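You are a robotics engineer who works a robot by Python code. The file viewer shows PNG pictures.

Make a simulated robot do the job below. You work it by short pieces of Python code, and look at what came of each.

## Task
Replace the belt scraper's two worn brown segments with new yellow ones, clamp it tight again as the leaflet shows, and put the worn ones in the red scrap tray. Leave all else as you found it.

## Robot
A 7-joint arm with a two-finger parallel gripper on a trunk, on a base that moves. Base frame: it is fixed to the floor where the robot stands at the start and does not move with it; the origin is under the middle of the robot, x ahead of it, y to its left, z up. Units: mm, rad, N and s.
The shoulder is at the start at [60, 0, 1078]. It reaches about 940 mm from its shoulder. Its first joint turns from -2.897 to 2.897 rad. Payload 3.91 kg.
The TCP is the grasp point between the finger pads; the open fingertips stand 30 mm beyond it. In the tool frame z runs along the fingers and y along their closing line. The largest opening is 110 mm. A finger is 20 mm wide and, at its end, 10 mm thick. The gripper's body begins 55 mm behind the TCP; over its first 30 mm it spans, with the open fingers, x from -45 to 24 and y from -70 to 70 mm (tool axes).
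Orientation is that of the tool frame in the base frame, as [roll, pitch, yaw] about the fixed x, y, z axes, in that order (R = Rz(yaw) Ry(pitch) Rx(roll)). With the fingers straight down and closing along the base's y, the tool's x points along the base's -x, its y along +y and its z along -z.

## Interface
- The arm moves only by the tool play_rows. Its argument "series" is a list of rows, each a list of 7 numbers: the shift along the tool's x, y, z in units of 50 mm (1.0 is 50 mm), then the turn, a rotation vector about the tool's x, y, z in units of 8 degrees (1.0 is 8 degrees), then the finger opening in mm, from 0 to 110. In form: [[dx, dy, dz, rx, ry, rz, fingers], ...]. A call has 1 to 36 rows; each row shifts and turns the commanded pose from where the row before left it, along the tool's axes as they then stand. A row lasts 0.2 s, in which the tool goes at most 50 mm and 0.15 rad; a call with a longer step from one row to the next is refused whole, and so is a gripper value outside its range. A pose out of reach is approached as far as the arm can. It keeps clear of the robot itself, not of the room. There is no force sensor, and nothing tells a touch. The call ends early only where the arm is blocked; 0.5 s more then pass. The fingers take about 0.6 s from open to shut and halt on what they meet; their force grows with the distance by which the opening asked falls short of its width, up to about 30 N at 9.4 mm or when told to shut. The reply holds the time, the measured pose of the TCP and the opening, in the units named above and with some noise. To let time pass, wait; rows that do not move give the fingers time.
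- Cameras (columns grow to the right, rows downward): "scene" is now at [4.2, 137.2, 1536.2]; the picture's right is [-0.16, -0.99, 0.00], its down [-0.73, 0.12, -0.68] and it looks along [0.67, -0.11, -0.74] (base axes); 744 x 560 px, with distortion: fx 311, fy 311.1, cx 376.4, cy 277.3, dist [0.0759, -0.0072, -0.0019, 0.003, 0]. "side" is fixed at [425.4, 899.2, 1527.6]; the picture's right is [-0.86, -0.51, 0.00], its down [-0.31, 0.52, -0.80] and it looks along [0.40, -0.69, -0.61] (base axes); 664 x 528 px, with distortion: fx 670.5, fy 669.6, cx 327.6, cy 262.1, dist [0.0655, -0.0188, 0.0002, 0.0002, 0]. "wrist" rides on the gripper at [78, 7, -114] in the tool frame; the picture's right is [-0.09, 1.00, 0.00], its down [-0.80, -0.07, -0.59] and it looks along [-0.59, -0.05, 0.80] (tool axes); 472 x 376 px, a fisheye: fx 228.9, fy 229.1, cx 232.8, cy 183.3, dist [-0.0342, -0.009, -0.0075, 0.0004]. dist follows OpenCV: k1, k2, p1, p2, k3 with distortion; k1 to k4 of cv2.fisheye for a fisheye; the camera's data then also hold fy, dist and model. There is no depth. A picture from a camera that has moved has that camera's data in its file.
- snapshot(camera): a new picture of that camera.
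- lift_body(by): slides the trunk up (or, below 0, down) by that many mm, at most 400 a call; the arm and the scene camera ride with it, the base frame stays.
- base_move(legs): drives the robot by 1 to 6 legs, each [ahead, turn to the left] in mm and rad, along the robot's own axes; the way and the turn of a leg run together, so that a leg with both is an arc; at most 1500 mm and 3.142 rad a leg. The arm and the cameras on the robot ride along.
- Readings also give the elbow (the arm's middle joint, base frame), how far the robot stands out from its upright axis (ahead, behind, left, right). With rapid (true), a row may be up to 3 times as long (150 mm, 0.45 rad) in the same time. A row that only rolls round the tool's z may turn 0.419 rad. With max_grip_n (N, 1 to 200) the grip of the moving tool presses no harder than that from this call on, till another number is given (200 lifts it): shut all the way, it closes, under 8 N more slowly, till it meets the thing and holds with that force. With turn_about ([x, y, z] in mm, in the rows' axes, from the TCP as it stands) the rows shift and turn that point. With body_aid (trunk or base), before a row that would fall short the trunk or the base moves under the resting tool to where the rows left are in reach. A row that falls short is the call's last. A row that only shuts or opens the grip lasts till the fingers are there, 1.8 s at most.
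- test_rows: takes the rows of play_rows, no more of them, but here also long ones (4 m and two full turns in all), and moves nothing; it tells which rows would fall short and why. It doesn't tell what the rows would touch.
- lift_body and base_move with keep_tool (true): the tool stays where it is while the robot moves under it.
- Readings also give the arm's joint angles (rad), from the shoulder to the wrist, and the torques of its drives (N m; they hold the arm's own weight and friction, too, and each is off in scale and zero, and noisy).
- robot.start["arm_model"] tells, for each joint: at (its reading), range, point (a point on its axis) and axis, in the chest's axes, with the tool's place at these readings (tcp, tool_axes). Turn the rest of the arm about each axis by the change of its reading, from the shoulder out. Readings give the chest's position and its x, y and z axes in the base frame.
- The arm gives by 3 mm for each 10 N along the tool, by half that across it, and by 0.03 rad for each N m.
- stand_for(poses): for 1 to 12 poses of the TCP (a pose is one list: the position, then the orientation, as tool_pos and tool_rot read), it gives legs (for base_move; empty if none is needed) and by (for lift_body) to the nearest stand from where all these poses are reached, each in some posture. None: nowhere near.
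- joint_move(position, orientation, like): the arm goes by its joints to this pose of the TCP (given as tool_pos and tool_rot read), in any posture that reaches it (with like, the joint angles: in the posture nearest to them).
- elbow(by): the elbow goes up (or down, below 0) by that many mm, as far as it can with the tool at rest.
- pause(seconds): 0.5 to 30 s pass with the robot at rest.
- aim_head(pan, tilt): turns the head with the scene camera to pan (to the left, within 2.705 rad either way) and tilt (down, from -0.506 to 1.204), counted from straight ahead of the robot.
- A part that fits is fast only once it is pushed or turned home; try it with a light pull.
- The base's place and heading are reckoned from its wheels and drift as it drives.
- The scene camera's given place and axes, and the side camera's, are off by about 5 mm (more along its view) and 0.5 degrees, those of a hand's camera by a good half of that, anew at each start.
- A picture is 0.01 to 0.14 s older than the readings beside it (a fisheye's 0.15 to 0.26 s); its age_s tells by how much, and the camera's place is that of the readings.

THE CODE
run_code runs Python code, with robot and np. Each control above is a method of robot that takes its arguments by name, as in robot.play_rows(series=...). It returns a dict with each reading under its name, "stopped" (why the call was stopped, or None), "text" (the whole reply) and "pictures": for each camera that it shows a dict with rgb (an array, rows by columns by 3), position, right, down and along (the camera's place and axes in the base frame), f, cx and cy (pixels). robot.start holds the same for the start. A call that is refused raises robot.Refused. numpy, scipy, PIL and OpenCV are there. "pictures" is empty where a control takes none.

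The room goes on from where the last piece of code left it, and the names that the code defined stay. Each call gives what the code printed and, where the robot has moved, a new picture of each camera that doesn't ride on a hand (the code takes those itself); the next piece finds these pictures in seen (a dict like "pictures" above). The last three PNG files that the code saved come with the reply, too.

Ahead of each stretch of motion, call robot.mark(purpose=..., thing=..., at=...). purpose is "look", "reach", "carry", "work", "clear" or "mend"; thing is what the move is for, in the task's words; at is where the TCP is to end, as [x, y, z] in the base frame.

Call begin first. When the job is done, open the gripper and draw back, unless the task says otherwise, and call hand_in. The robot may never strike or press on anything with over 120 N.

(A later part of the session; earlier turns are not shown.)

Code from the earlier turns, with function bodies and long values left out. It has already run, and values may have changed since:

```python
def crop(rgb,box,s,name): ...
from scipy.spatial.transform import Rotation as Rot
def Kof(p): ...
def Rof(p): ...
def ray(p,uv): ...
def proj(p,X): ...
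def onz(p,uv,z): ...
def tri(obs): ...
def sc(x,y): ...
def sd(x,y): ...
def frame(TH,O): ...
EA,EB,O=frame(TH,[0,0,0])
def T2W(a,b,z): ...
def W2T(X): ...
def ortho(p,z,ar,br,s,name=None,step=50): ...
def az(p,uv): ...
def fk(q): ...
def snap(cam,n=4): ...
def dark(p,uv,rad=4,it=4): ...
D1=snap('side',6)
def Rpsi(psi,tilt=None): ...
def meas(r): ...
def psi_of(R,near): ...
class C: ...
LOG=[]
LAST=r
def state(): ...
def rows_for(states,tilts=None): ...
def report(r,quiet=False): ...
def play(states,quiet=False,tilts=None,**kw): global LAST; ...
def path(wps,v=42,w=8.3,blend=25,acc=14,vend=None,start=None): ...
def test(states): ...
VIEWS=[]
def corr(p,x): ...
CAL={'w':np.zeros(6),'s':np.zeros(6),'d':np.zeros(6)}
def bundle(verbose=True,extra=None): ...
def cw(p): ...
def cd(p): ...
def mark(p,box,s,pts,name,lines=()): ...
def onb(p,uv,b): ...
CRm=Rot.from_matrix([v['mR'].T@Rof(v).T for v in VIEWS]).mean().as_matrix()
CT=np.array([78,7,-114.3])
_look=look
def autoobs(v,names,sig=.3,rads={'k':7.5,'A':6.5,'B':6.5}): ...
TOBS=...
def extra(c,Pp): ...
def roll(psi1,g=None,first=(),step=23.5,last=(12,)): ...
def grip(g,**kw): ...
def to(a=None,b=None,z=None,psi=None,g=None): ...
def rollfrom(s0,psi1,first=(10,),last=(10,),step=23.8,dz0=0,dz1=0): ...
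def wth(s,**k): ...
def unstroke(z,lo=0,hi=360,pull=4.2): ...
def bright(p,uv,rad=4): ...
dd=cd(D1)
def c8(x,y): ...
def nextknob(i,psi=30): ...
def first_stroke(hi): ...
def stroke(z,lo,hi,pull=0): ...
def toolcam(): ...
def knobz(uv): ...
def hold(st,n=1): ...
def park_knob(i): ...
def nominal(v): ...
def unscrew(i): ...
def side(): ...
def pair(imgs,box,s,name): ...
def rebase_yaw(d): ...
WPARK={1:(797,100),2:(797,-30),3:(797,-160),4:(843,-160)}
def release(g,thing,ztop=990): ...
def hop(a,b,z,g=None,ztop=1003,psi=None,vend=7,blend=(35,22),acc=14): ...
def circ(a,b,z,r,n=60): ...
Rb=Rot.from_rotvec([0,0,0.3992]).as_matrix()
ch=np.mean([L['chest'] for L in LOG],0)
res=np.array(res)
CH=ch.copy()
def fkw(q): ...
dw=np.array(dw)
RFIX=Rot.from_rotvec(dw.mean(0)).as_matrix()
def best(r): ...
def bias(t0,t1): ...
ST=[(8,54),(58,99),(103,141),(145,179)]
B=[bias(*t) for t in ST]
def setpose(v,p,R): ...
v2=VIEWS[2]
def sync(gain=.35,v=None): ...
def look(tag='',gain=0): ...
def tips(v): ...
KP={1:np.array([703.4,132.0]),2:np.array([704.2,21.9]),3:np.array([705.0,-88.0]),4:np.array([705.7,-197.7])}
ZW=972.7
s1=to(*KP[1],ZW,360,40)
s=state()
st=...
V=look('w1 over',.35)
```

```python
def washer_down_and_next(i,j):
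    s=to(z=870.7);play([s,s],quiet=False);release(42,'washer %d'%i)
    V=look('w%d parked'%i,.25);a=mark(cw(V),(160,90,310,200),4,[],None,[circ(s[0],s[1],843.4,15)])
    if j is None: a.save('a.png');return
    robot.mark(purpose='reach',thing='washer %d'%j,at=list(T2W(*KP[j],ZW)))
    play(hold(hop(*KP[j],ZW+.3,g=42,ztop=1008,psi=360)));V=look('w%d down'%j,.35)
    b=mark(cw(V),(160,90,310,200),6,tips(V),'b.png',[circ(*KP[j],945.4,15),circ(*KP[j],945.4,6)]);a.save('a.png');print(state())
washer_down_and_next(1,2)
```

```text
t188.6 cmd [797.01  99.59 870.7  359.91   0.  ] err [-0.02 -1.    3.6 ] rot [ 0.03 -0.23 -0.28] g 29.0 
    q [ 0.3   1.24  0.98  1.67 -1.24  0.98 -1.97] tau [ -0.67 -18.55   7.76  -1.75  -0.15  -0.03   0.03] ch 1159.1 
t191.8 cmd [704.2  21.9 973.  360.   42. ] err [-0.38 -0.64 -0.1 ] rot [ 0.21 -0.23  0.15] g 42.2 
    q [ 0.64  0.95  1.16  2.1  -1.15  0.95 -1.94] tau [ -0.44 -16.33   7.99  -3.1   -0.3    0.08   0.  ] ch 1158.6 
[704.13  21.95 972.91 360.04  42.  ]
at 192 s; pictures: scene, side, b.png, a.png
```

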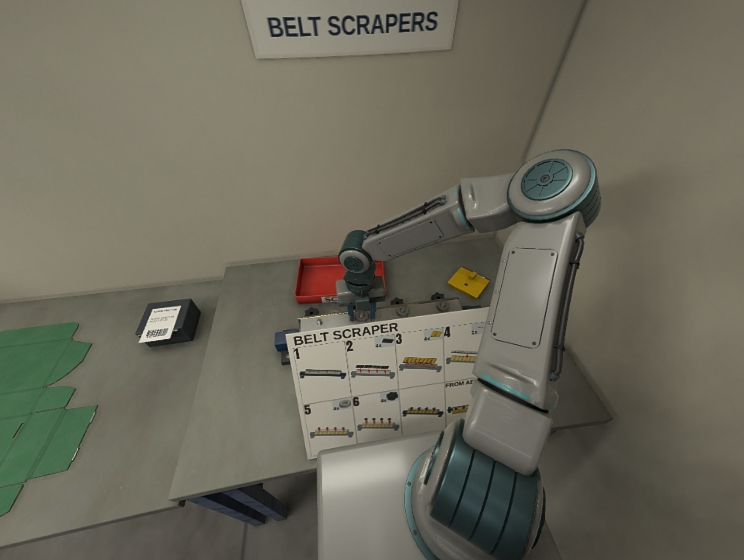

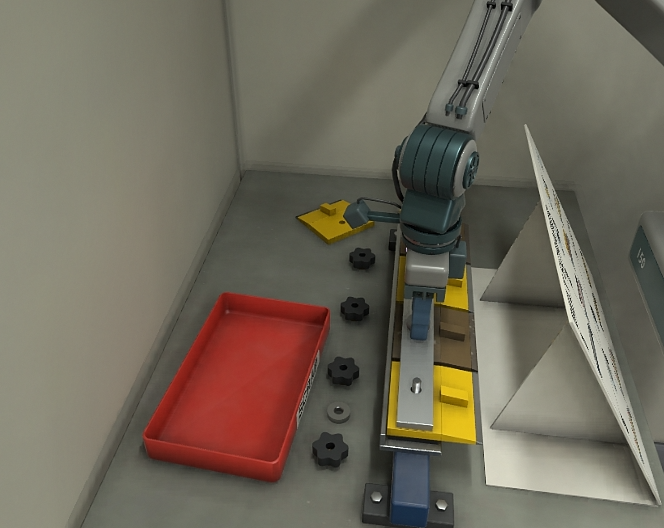

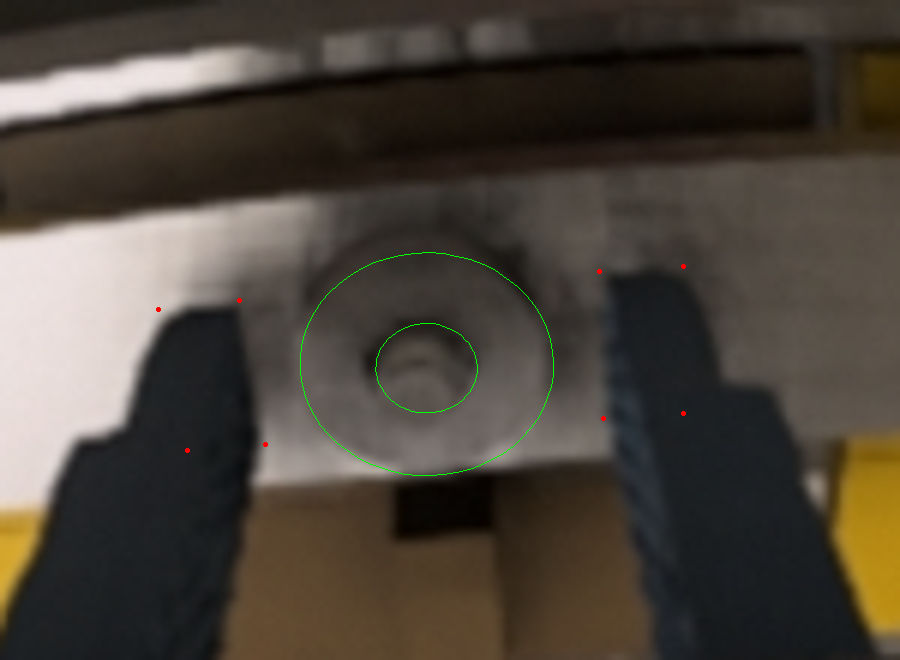

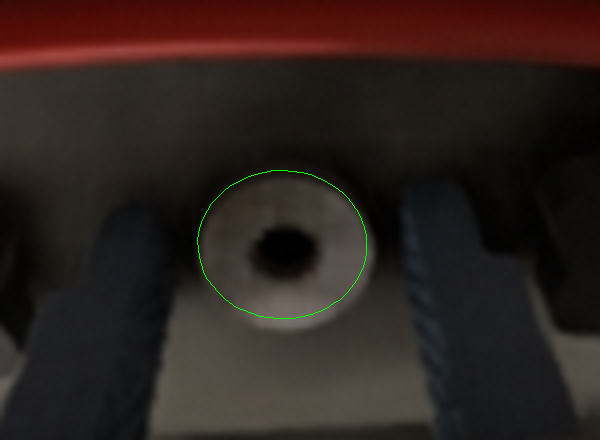

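```python
ZW=972.2
def washer_off(i,j,da=0,db=0):
    s1=to(KP[i][0]+da,KP[i][1]+db,ZW,360,38);play([s1,wth(s1,g=0)]);V=look('w%d grip'%i)
    assert 27<LAST['gripper_width']<31
    robot.mark(purpose='carry',thing='washer %d'%i,at=list(T2W(*WPARK[i],872)))
    s=state();st=np.vstack([[wth(s,z=ZW+3),wth(s,z=ZW+9)],path([[s[0],s[1],1008,360,0],[*WPARK[i],1003,360,0],[*WPARK[i],871.8,360,0]],start=wth(s,z=ZW+9),blend=[18,35],vend=6)])
    play(st);assert LAST['gripper_width']>27
    release(42,'washer %d'%i)
    V=look('w%d parked'%i,.25);a=mark(cw(V),(160,90,310,200),4,[],'a.png',[circ(*WPARK[i],845,15)])
    if j is None: return
    robot.mark(purpose='reach',thing='washer %d'%j,at=list(T2W(*KP[j],ZW)))
    play(hold(hop(*KP[j],ZW+.5,g=42,ztop=1008,psi=360)));V=look('w%d down'%j,.35)
    b=mark(cw(V),(160,90,310,200),6,tips(V),'b.png',[circ(*KP[j],945.4,15),circ(*KP[j],945.4,6)]);print(state())
washer_off(2,3,da=.3,db=.6)
```

```text
t192.6 cmd [704.5  22.5 972.2 360.    0. ] err [-0.61  1.54 -1.1 ] rot [ 0.21 -0.23  0.15] g 29.1 
    q [ 0.63  0.95  1.16  2.1  -1.15  0.95 -1.94] tau [ -0.72 -15.7    8.21  -3.12  -0.26   0.08   0.09] ch 1158.6 
t195.6 cmd [797.  -30.  871.8 360.    0. ] err [-1.11 -1.04  0.4 ] rot [ 0.21 -0.23  0.15] g 29.1 
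    q [ 0.58  1.22  0.98  1.78 -1.28  0.94 -2.15] tau [ -1.02 -19.99   8.77  -2.19  -0.07   0.02   0.  ] ch 1160.4 
t198.8 cmd [705.  -88.  972.7 360.   42. ] err [-0.75  0.22 -0.2 ] rot [ 0.15 -0.23  0.15] g 42.1 
    q [ 0.91  0.94  1.16  2.14 -1.16  0.94 -2.18] tau [ -0.71 -16.41   8.47  -2.81  -0.15   0.14   0.11] ch 1159.4 
[704.79 -88.1  972.44 360.04  42.  ]
at 199 s; pictures: scene, side, a.png, b.png
```

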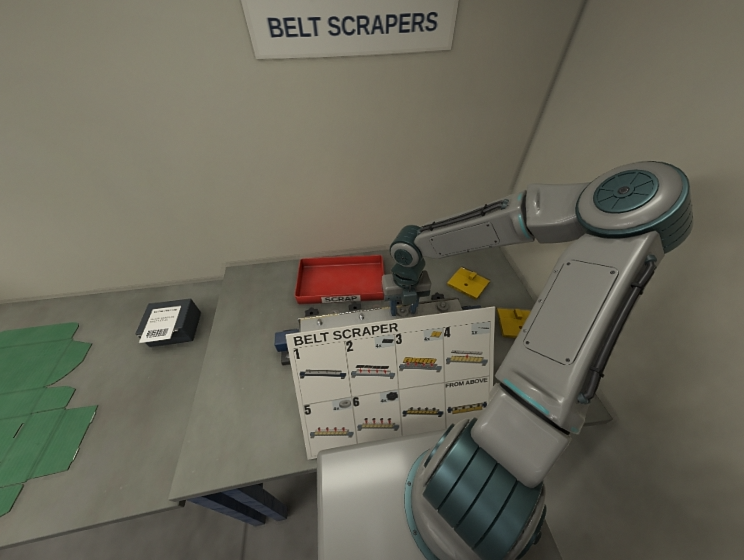

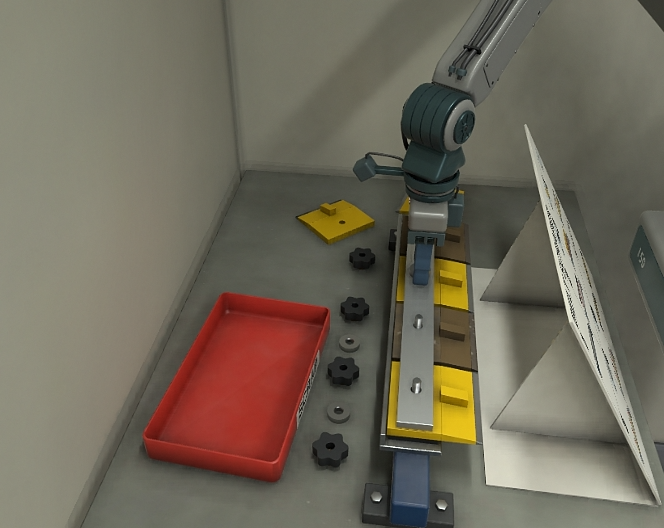

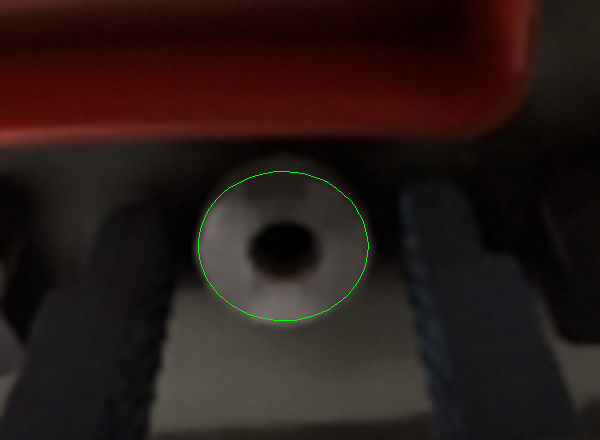

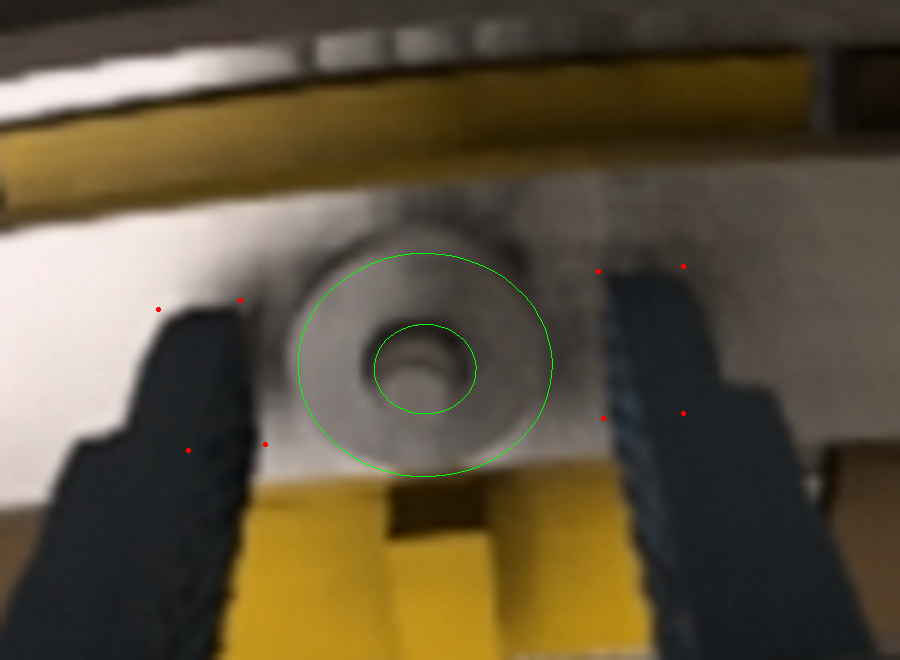

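```python
washer_off(3,4,da=.3,db=1.0)
```

```text
t199.4 cmd [705.3 -87.  972.2 360.    0. ] err [-0.72  0.81  0.  ] rot [ 0.03 -0.17 -0.14] g 29.1 
    q [ 0.91  0.94  1.16  2.14 -1.16  0.94 -2.17] tau [ -0.74 -15.94   8.37  -3.36  -0.08   0.17   0.02] ch 1159.4 
t202.3 cmd [ 797.  -160.   871.8  360.     0. ] err [-0.95  0.54  1.2 ] rot [ 0.03 -0.17 -0.14] g 29.1 
    q [ 0.83  1.21  0.98  1.77 -1.27  0.95 -2.41] tau [ -0.71 -20.48   8.27  -2.33  -0.27  -0.08   0.03] ch 1158.9 
t205.5 cmd [ 705.7 -197.7  972.7  360.    42. ] err [-1.72  0.52 -0.4 ] rot [ 0.15 -0.17 -0.14] g 42.1 
    q [ 1.15  0.97  1.17  2.09 -1.16  0.97 -2.45] tau [  0.06 -16.5    8.29  -2.78  -0.23   0.08   0.09] ch 1159.4 
[ 705.17 -197.37  972.52  359.98   42.  ]
at 206 s; pictures: scene, side, a.png, b.png
```

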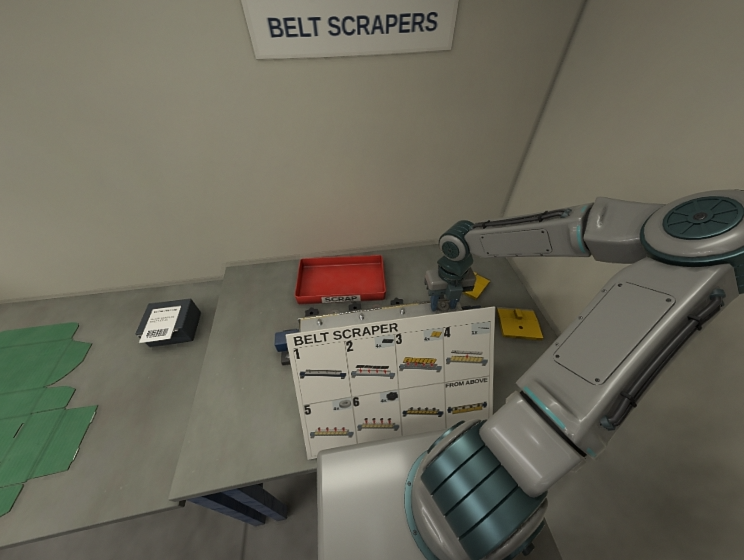

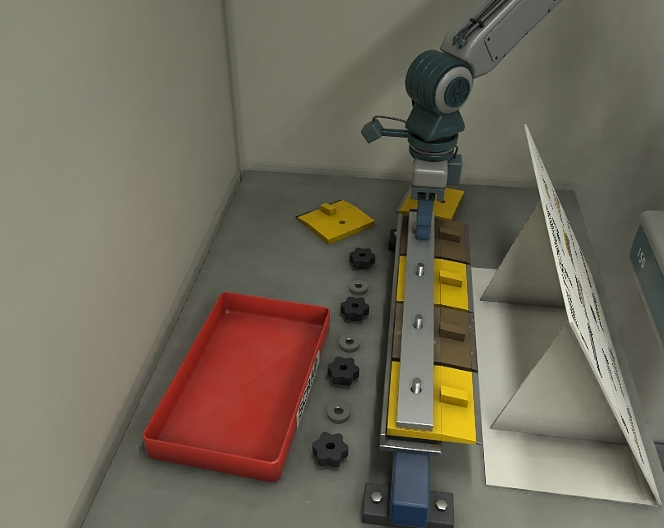

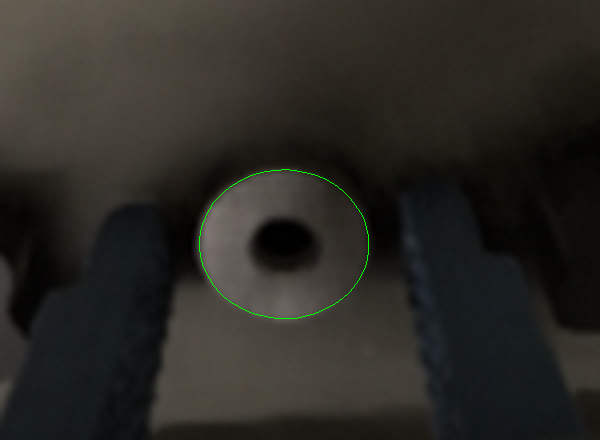

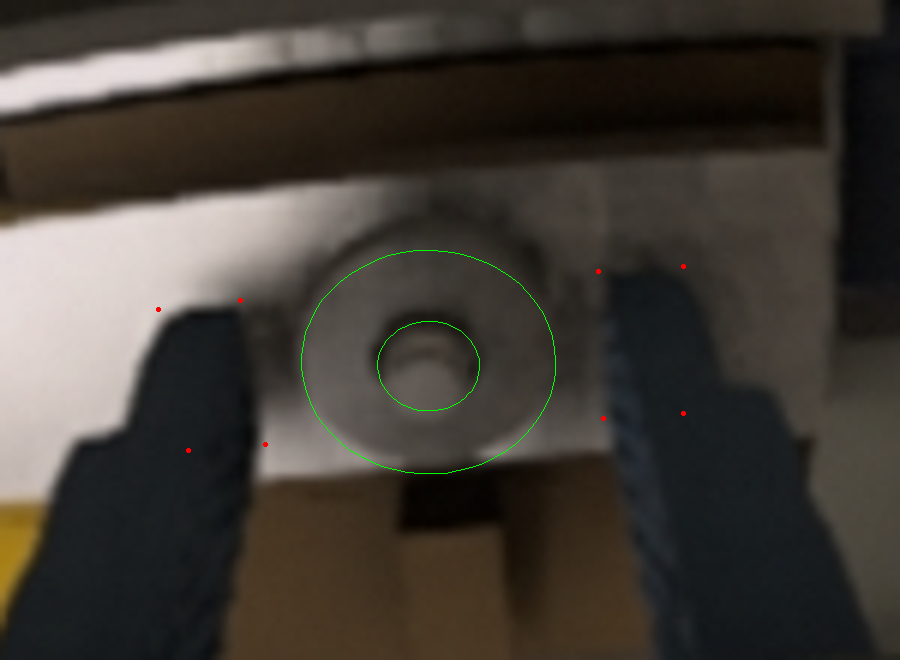

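```python
washer_off(4,None,da=.8,db=.6);print(W2T(LAST['elbow']))
Dn=snap('side',4);D3=Dn
ortho(cd(Dn),939.4,(650,760),(-280,210),2.7,'b.png',20)
S2=snap('scene',3);ortho(corr(S2,CAL['s']),839,(380,1100),(100,560),1.4,'c.png')
```

```text
t206.2 cmd [ 706.5 -197.1  972.2  360.     0. ] err [-0.04  0.41 -1.8 ] rot [ 0.03 -0.17 -0.14] g 29.1 
    q [ 1.15  0.97  1.16  2.08 -1.16  0.97 -2.45] tau [ -1.4  -16.88   8.59  -3.02  -0.19  -0.04  -0.02] ch 1159.4 
t209.5 cmd [ 843.  -160.   871.8  360.     0. ] err [ 0.63 -0.96  0.6 ] rot [ 0.03 -0.17 -0.14] g 29.1 
    q [ 0.77  1.28  0.99  1.58 -1.23  1.01 -2.51] tau [ -0.79 -21.99   8.93  -2.95  -0.25   0.09   0.09] ch 1159.4 
[ 576.16 -314.03 1252.2 ]
at 210 s; pictures: scene, side, a.png, b.png, c.png
```

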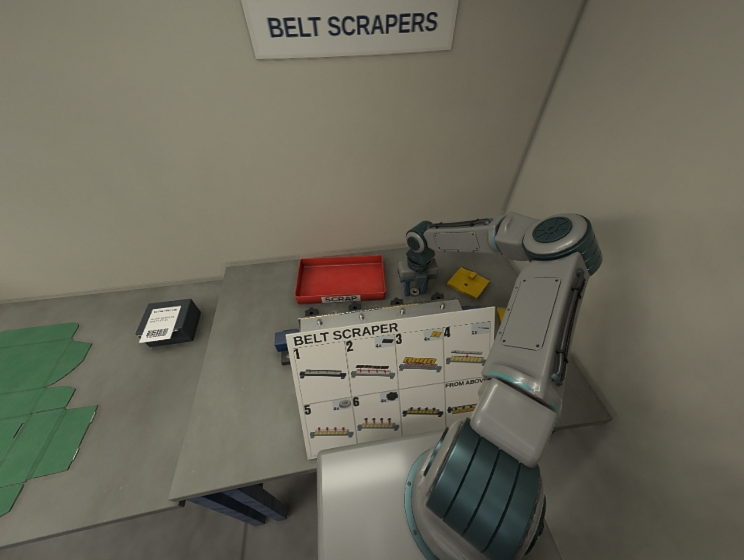

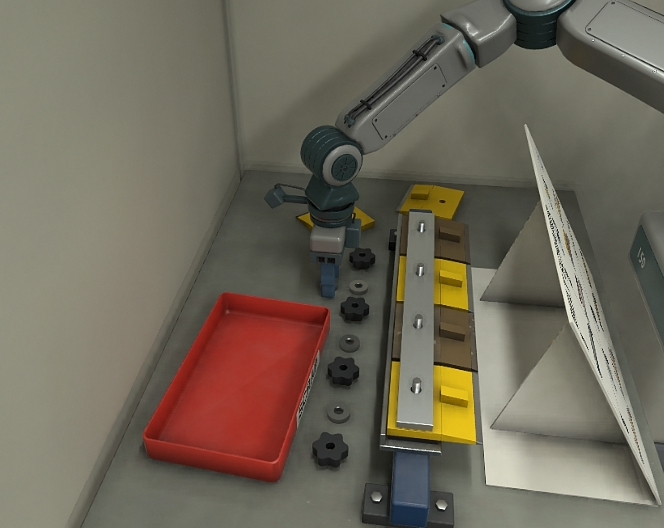

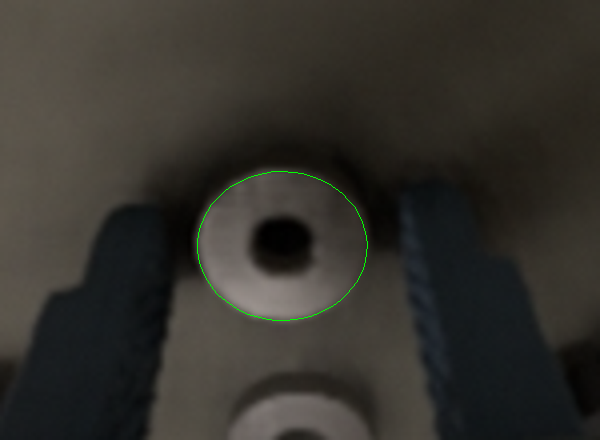

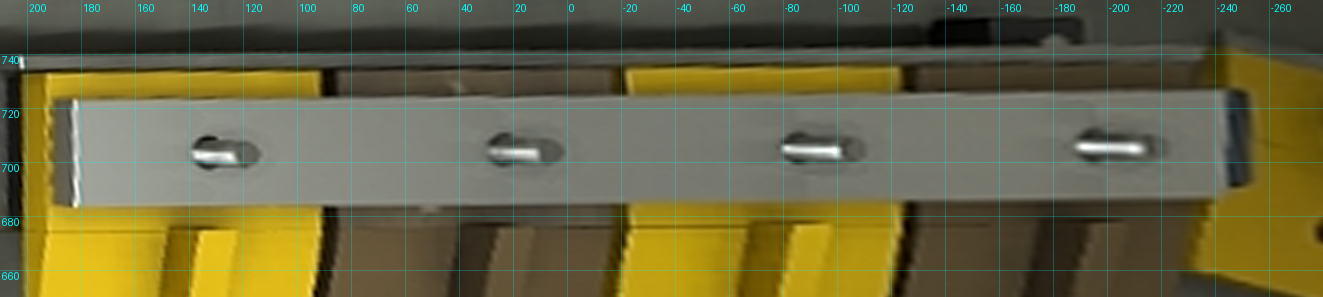

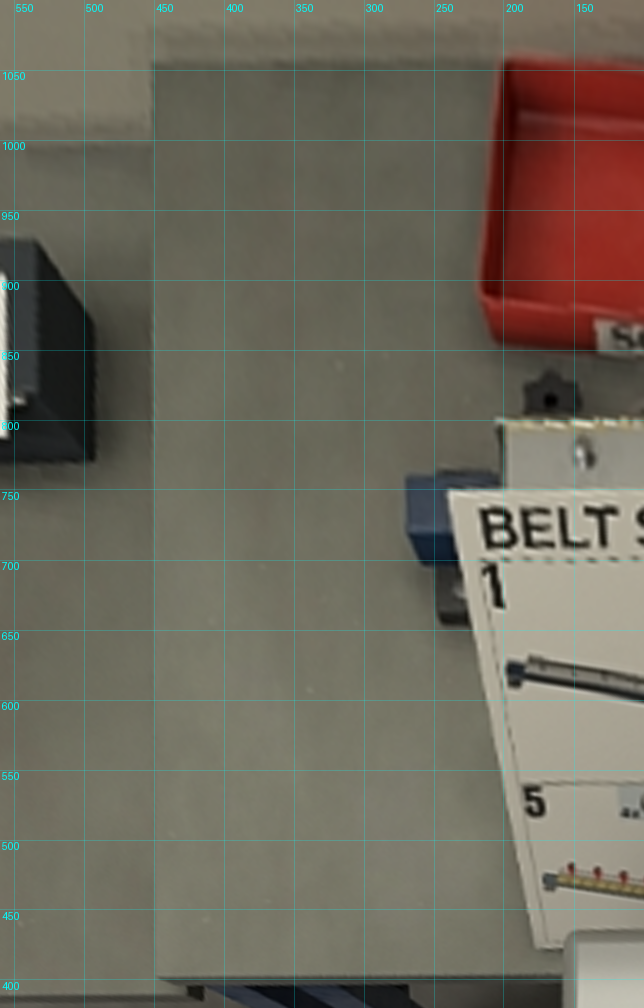

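```python
print('lip',W2T(onb(dd,c8(100,1075),203)),W2T(onb(cd(D1),c8(100,1075),203)),'seg top',W2T(onb(cd(D1),c8(140,1025),186)))
BAR=np.array([704.8,-32.6]);PB=270.42
robot.mark(purpose='reach',thing='clamp bar',at=list(T2W(*BAR,963)))
s=state()
st=path([[s[0],s[1],915,360,42],[s[0]-15,s[1]+15,1005,335,50],[*BAR,1005,PB,52],[*BAR,966,PB,52]],blend=[20,40,22],vend=7);print(st);test(st)
play(hold(st));V=look('bar down',.35)
def rect(a0,a1,b0,b1,z,n=20):
    c=[(a0,b0),(a0,b1),(a1,b1),(a1,b0),(a0,b0)];return np.array([T2W(*(np.array(p)*(1-t)+np.array(q)*t),z) for p,q in zip(c[:-1],c[1:]) for t in np.linspace(0,1,n)])
def barline(z,c=BAR,ps=PB):
    u=np.array([np.cos(np.radians(ps)),np.sin(np.radians(ps))]);w=np.array([-u[1],u[0]]);cs=[c+u*x+w*y for x,y in[(214,20),(214,-20),(-214,-20),(-214,20),(214,20)]]
    return np.array([T2W(*(p*(1-t)+q*t),z) for p,q in zip(cs[:-1],cs[1:]) for t in np.linspace(0,1,40)])
mark(cw(V),(130,0,330,220),5,tips(V),'a.png',[barline(939.4),circ(*KP[3],939.4,6.3),circ(*KP[3],954,4.5),circ(*KP[2],939.4,6.3)])
mark(cd(side()),(360,200,490,440),4.5,tips(V),'b.png');print(state())
```

```text
lip [738.49 203.   940.74] [737.54 203.   940.5 ] seg top [732.71 186.   930.73]
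[[ 843.19 -160.33  880.06  359.99   42.  ]
 [ 843.11 -160.25  901.95  359.86   42.04]
 [ 840.01 -157.14  934.13  354.69   43.7 ]
 [ 835.14 -152.27  963.32  346.58   46.29]
 [ 829.46 -146.69  990.26  338.47   48.71]
 [ 818.88 -136.84 1003.77  330.36   50.05]
 [ 803.84 -123.08 1005.    322.25   50.39]
 [ 788.34 -108.92 1005.    314.14   50.65]
 [ 772.85  -94.77 1005.    306.03   50.9 ]
 [ 757.36  -80.61 1005.    297.93   51.15]
 [ 741.86  -66.46 1005.    289.82   51.4 ]
 [ 727.4   -53.25 1005.    282.25   51.63]
 [ 715.52  -42.4  1005.    276.03   51.83]
 [ 706.31  -33.98  998.58  271.21   51.98]
 [ 704.8   -32.6   981.05  270.42   52.  ]
 [ 704.8   -32.6   970.1   270.42   52.  ]
 [ 704.8   -32.6   966.    270.42   52.  ]]
every row is in reach
t214.0 cmd [704.8  -32.6  966.   270.42  52.  ] err [-1.16  0.1  -0.3 ] rot [-0.11 -0.26  0.17] g 51.5 
    q [ 0.59  0.74  0.87  2.13 -0.93  0.7  -0.65] tau [ -1.38 -15.49   5.78  -3.97  -0.24   0.21   0.05] ch 1159.7 
[704.6  -32.58 965.81 270.47  52.  ]
at 214 s; pictures: scene, side, a.png, b.png
```

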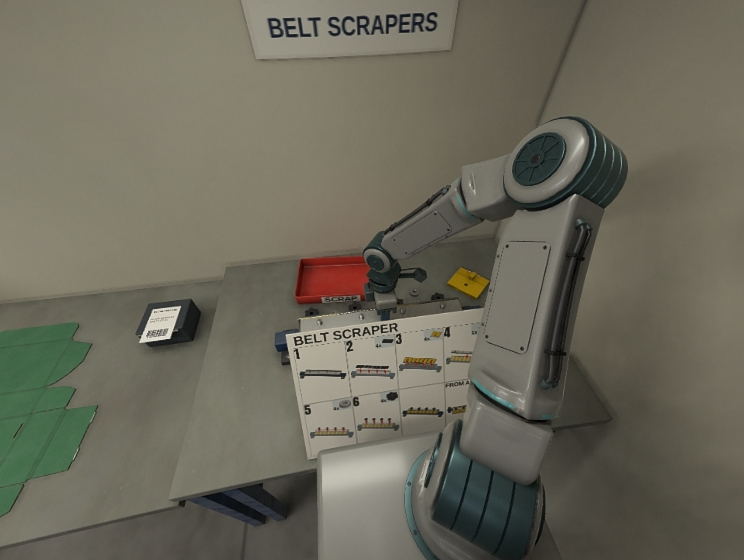

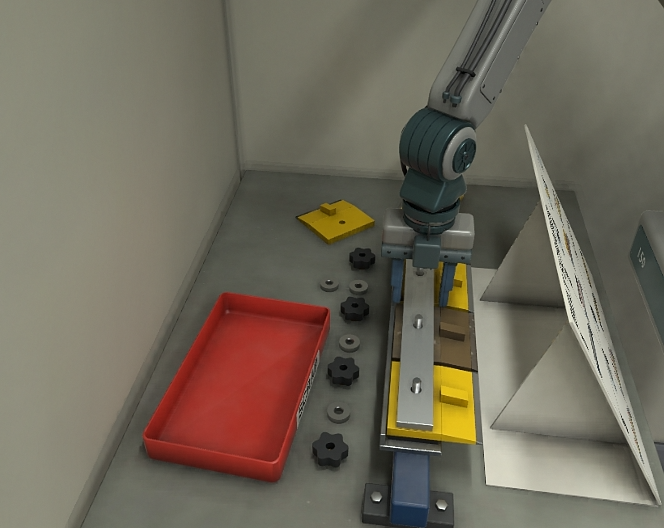

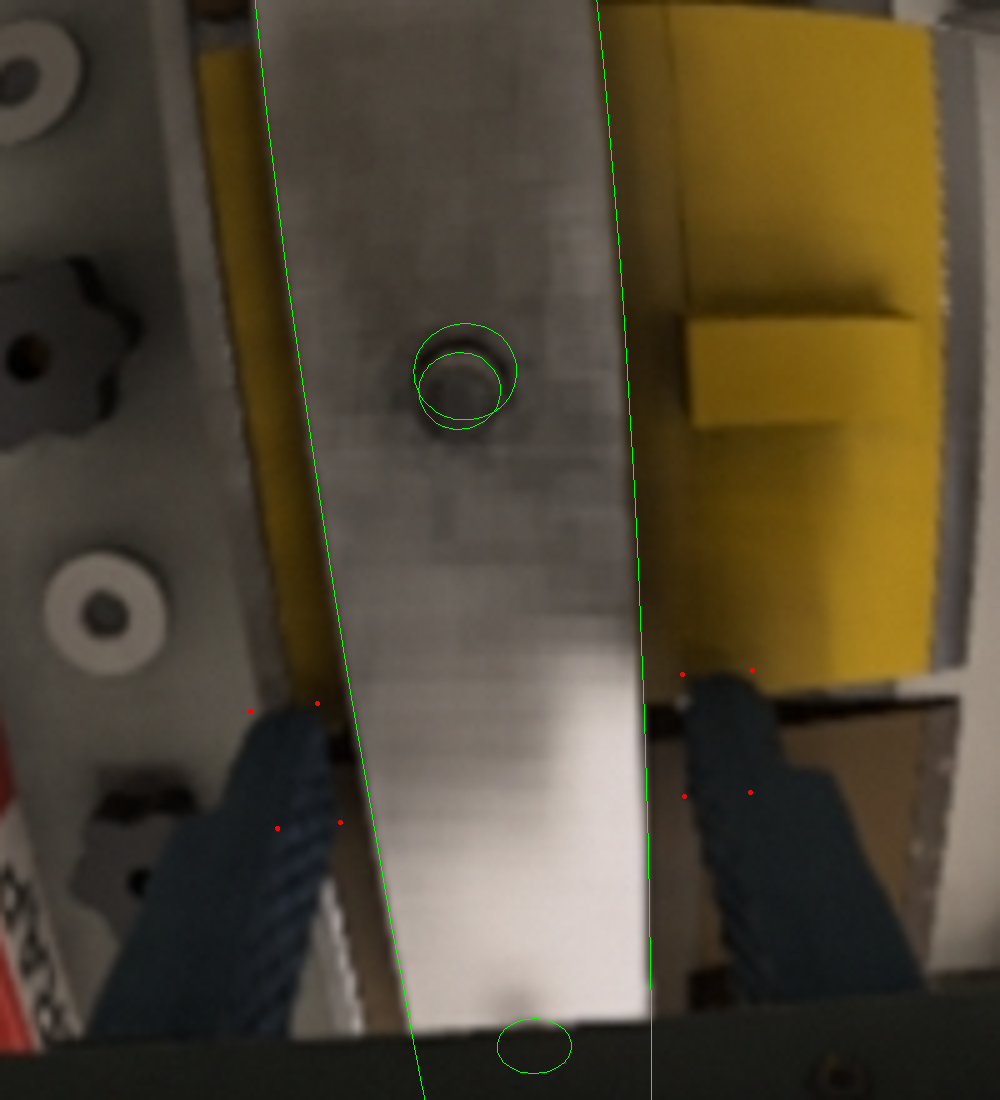

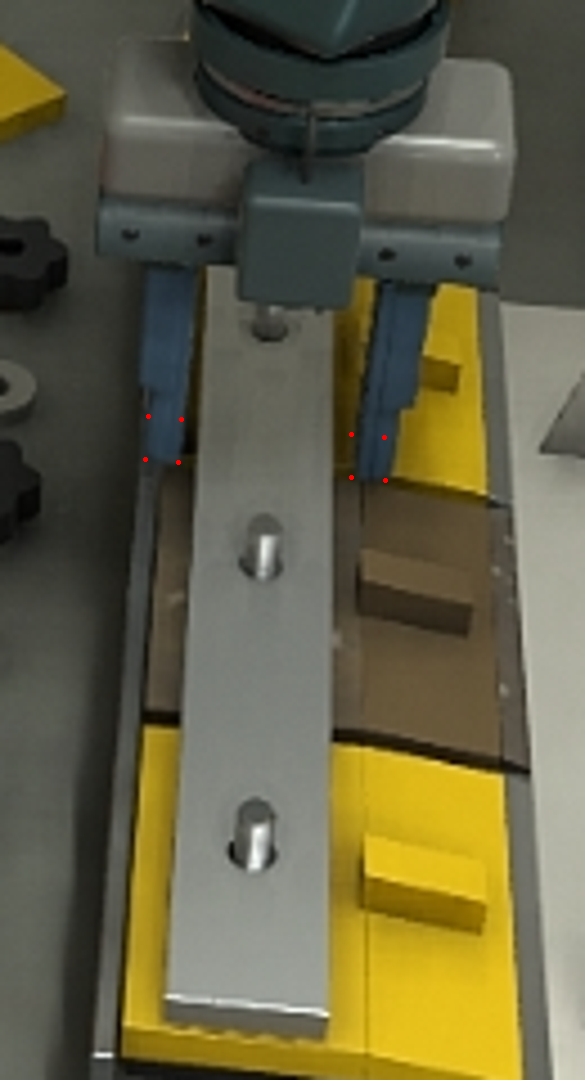

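```python
robot.mark(purpose='reach',thing='clamp bar',at=list(T2W(704.9,-31.6,963.2)))
s1=to(704.9,-31.6,963.2,PB,45);play([s1,wth(s1,g=0),wth(s1,g=0)]);VB0=look('bar grip');DB0=side();BAR_GRIP=state();BAR_MEAS=best(LAST)
mark(cw(VB0),(130,0,330,220),4,tips(VB0),'a.png',[barline(939.4)])
assert 37<LAST['gripper_width']<41
robot.mark(purpose='carry',thing='clamp bar',at=list(T2W(700,345,867)))
s=state();play([wth(s,z=s[2]+d) for d in(2,5,9,14,20,27,34,40,44,44)]);VB1=look('bar up');DB1=side()
mark(cw(VB1),(130,0,330,220),4,tips(VB1),'b.png')
pair([DB0['rgb'],DB1['rgb']],(360,180,490,440),4.5,'c.png')
```

```text
t214.9 cmd [704.9  -31.6  963.2  270.42   0.  ] err [-0.39 -1.16  1.5 ] rot [-0.23 -0.32 -0.23] g 39.7 
    q [ 0.58  0.74  0.86  2.13 -0.93  0.7  -0.64] tau [ -0.99 -14.4    4.74  -2.85  -0.22  -0.02   0.08] ch 1159.7 
t217.4 cmd [ 704.9   -31.6  1007.2   270.42    0.  ] err [ 1.46 -0.09  0.  ] rot [-0.28 -0.32 -0.06] g 39.7 
    q [ 0.65  0.67  0.96  2.12 -0.82  0.78 -0.73] tau [ -0.21 -15.28   6.73  -5.76  -0.21   0.07   0.  ] ch 1159.7
at 217 s; pictures: scene, side, a.png, b.png, c.png
```

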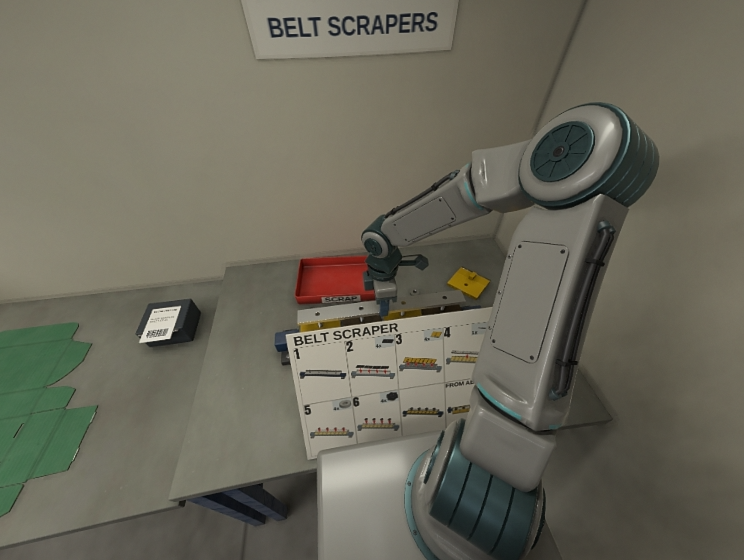

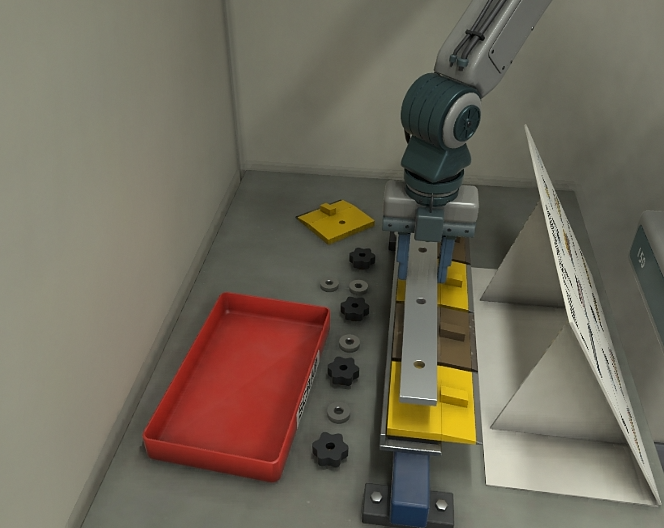

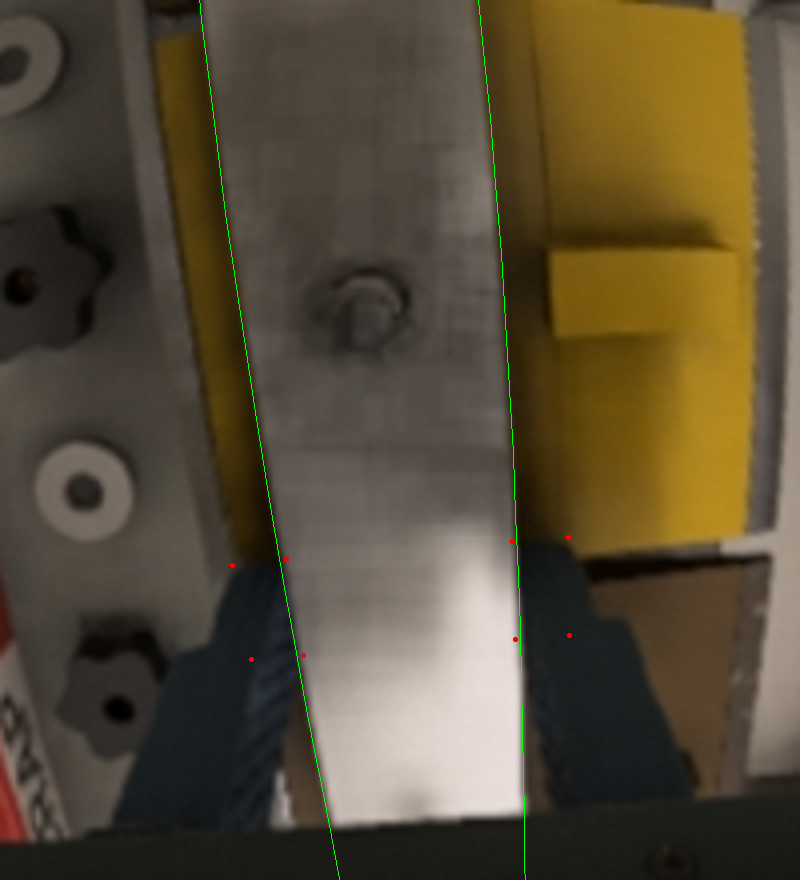

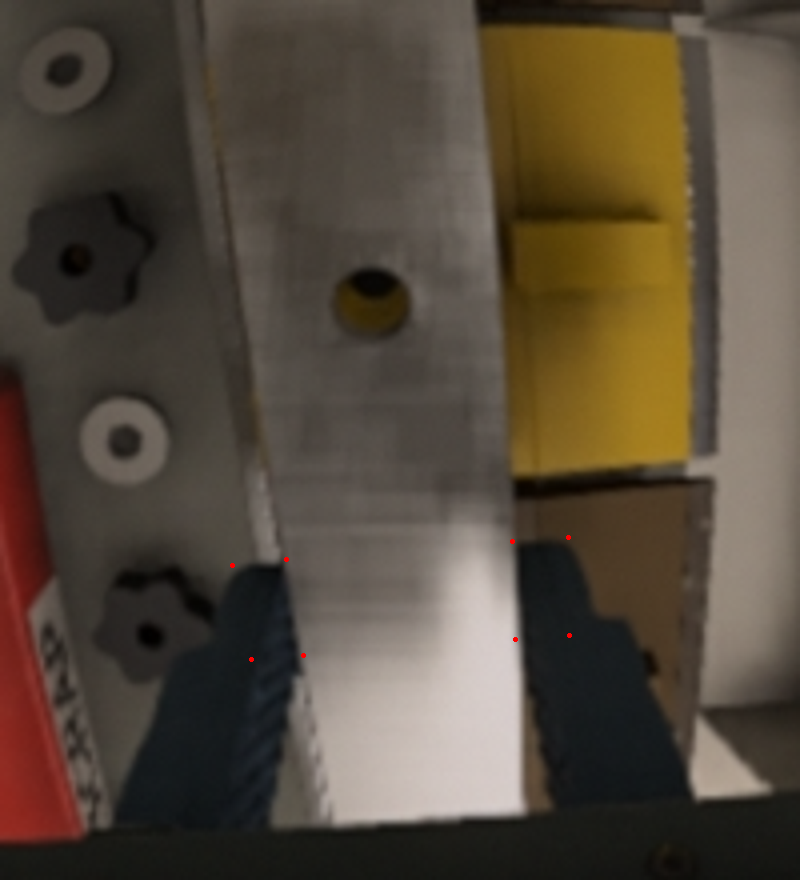

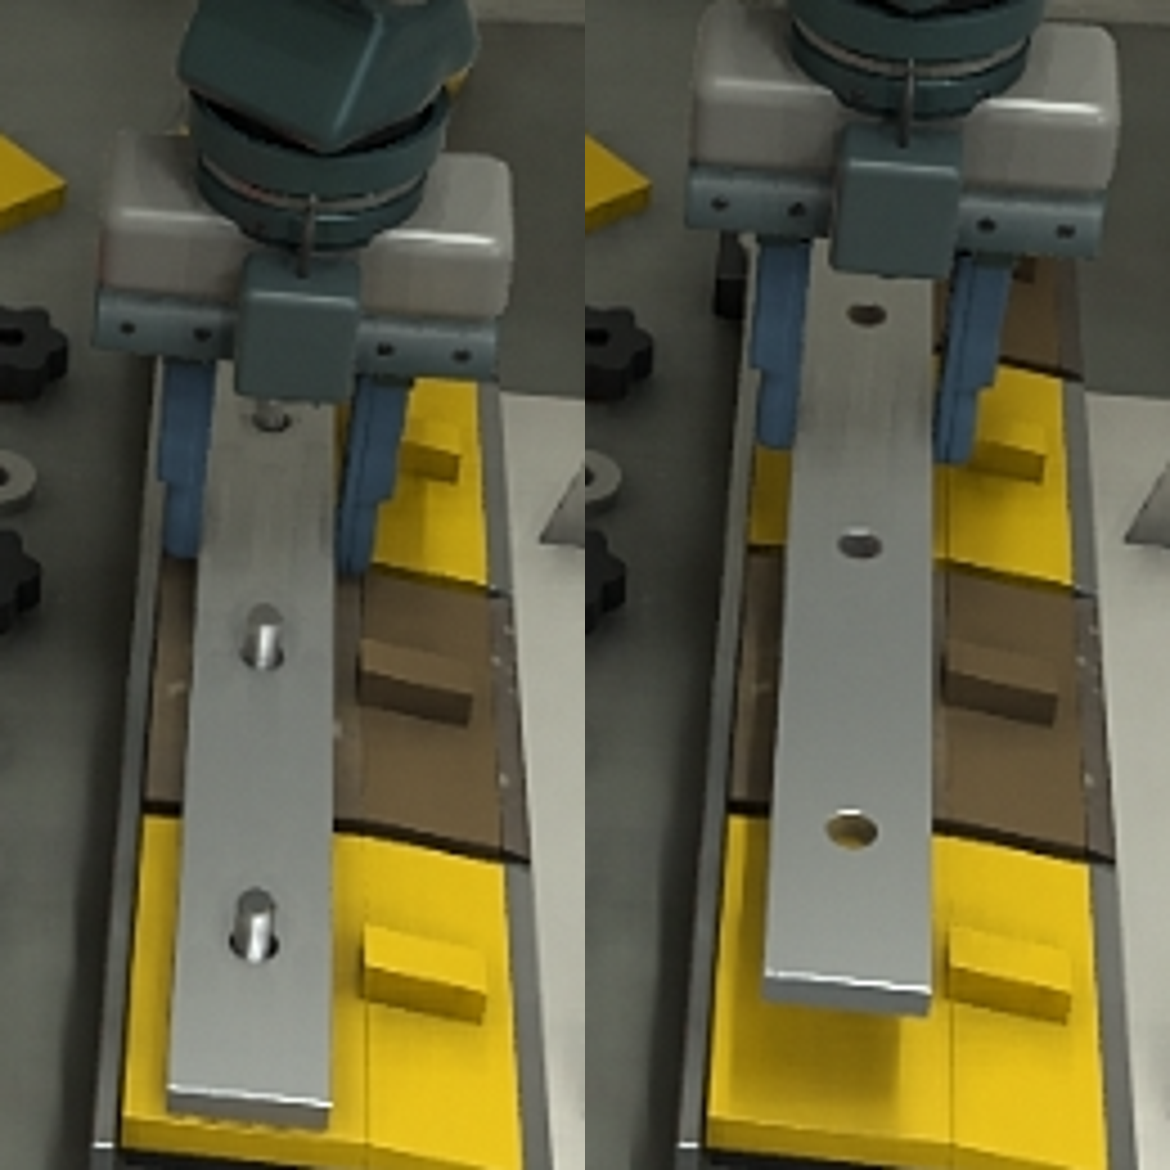

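```python
BPARK=np.array([700,345.])
st=path([[705,140,1012,268,0],[703,320,1012,243,0],[*BPARK,1005,195,0],[*BPARK,960,180,0],[*BPARK,877,180,0]],v=38,w=7.5,blend=[40,40,25,15],acc=9,vend=7)
for s in st:
    u=np.array([np.cos(np.radians(s[3])),np.sin(np.radians(s[3]))]);print(s[:4],'end',s[:2]+214*u)
test(st)
play(hold(st));print(W2T(LAST['elbow']));VB2=look('bar over table',.25)
mark(cw(VB2),(0,0,472,376),2.5,tips(VB2),'b.png')
```

```text
[ 704.9   -26.44 1007.34  270.35] end [ 706.2  -240.44]
[ 704.91  -12.68 1007.73  270.15] end [ 705.48 -226.68]
[ 704.92    9.69 1008.35  269.84] end [ 704.32 -204.31]
[ 704.94   40.65 1009.22  269.4 ] end [ 702.71 -173.34]
[ 704.96   76.97 1010.24  268.89] end [ 700.81 -136.99]
[ 704.97  113.28 1011.22  268.23] end [ 698.38 -100.62]
[ 704.83  149.61 1011.84  265.94] end [689.67 -63.86]
[ 704.49  185.93 1012.    261.62] end [673.3  -25.78]
[ 704.09  222.26 1012.    256.57] end [654.4   14.11]
[ 703.68  258.59 1012.    251.53] end [635.88  55.61]
[ 703.26  294.92 1011.95  246.17] end [616.8   99.16]
[ 702.76  319.58 1011.36  239.01] end [592.57 136.12]
[ 702.3   325.81 1010.37  231.84] end [570.08 157.55]
[ 701.85  329.55 1009.33  224.67] end [549.66 179.1 ]
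[ 701.41  333.28 1008.28  217.5 ] end [531.63 203.01]
[ 700.96  337.02 1007.24  210.33] end [516.25 228.95]
[ 700.51  340.75 1006.19  203.16] end [503.75 256.59]
[ 700.11  344.07 1002.88  195.99] end [494.39 285.13]
[700.   345.   986.45 188.82] end [488.53 312.2 ]
[700.   345.   963.95 181.65] end [486.09 338.85]
[700.   345.   933.22 180.  ] end [486. 345.]
[700.   345.   909.12 180.  ] end [486. 345.]
[700.   345.   891.72 180.  ] end [486. 345.]
[700.   345.   881.02 180.  ] end [486. 345.]
[700. 345. 877. 180.] end [486. 345.]
every row is in reach
t222.9 cmd [700. 345. 877. 180.   0.] err [-0.57 -0.43 -0.5 ] rot [-0.21 -0.17  0.12] g 39.7 
    q [-0.5   1.07  0.47  1.44 -0.61  0.77  1.2 ] tau [ -0.56 -26.56   5.73  -6.24  -0.13   0.15   0.  ] ch 1159.0 
[ 587.53  105.41 1309.8 ]
at 223 s; pictures: scene, side, b.png
```

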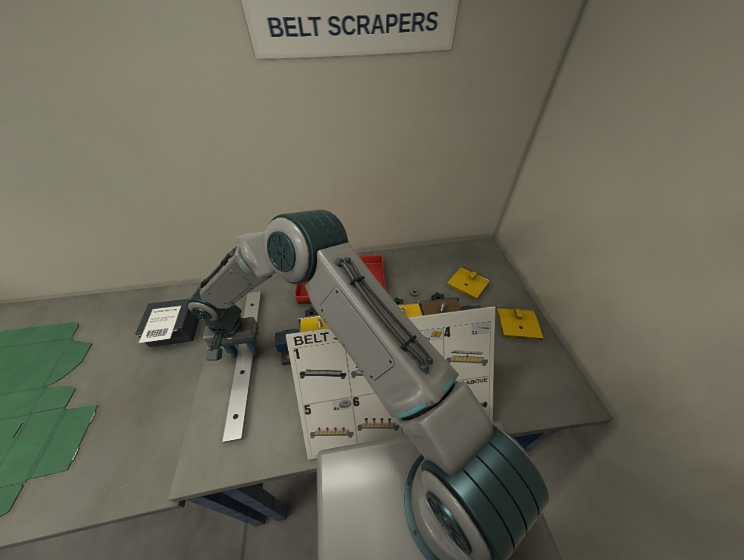

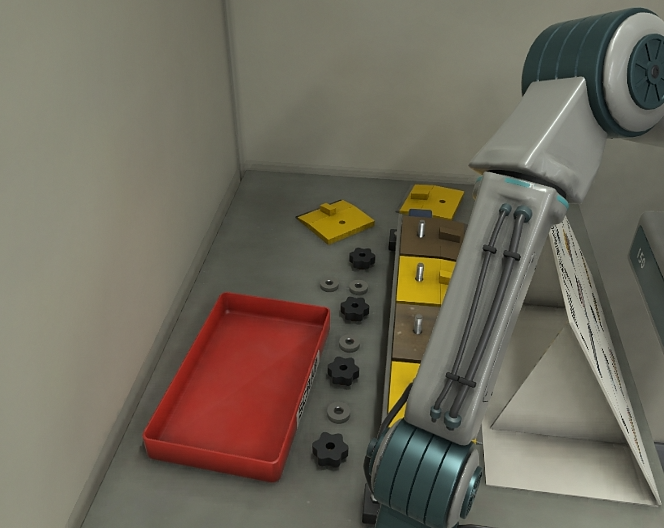

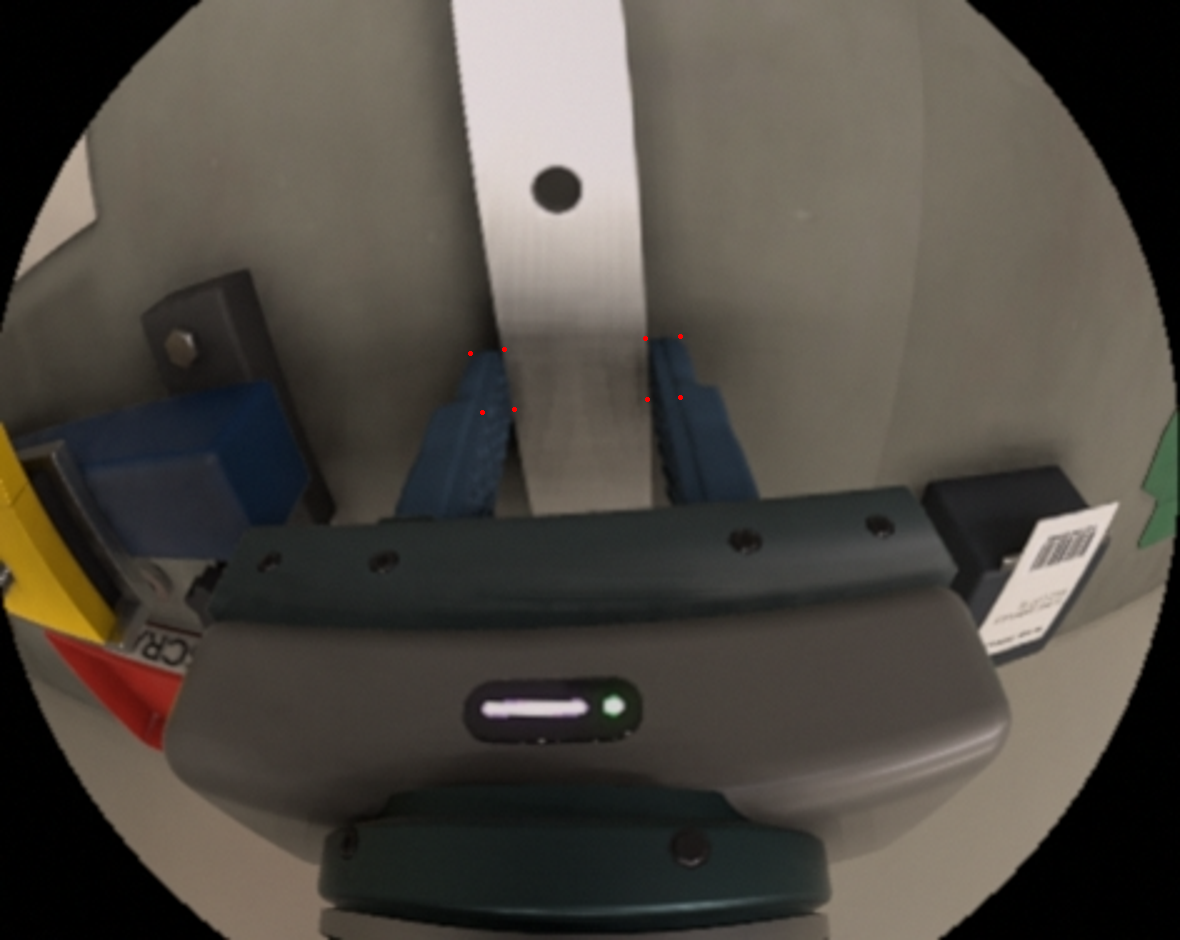

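```python
s=to(700,345,873.2,180);play([wth(s,z=874.5),s,s]);VB3=look('bar set')
release(54,'clamp bar');VB4=look('bar released',.25)
for v in(VB1,VB2,VB3,VB4): print(dark(v,(222.5,75.5),13))
def w5(x,y): return (130+x/5-.5,y/5-.5)
Vd=[v for v in VIEWS if v['tag']=='bar down'][0]
def d5(x,y): return (380+x/5-.5,190+y/5-.5)
# tab of segment 3: top corners on the side camera's side
for uw,ud in [((693,428),d5(299,435)),((921,415),d5(411,458)),((688,318),d5(302,402)),((921,320),d5(411,424))]:
    X,e=tri([(cw(Vd),w5(*uw)),(cd(D1),ud)]);print(W2T(X),e)
ortho(cw(VB1),930,(620,760),(-170,20),5,'a.png',10)
ortho(cd(D3),942,(620,760),(-260,190),2.8,'b.png',10)
```

```text
t223.6 cmd [700.  345.  873.2 180.    0. ] err [0.29 0.08 1.2 ] rot [-0.26  0.06 -0.16] g 39.7 
    q [-0.51  1.08  0.47  1.44 -0.6   0.78  1.21] tau [ -0.29 -24.14   4.59  -4.72  -0.09   0.25   0.1 ] ch 1159.0 
[222.77  74.14]
[222.41  75.36]
[222.45  75.44]
[221.92  75.9 ]
[677.53 -79.36 941.1 ] [array([ 0.1, -0. ]), array([-0.,  0.])]
[645.85 -80.26 935.67] [array([ 0., -0.]), array([-0.,  0.])]
[677.26 -93.76 941.7 ] [array([ 0.8, -0. ]), array([-0.4,  0. ])]
[646.13 -93.77 937.07] [array([ 0.6, -0. ]), array([-0.3,  0.1])]
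at 224 s; pictures: scene, side, a.png, b.png
```

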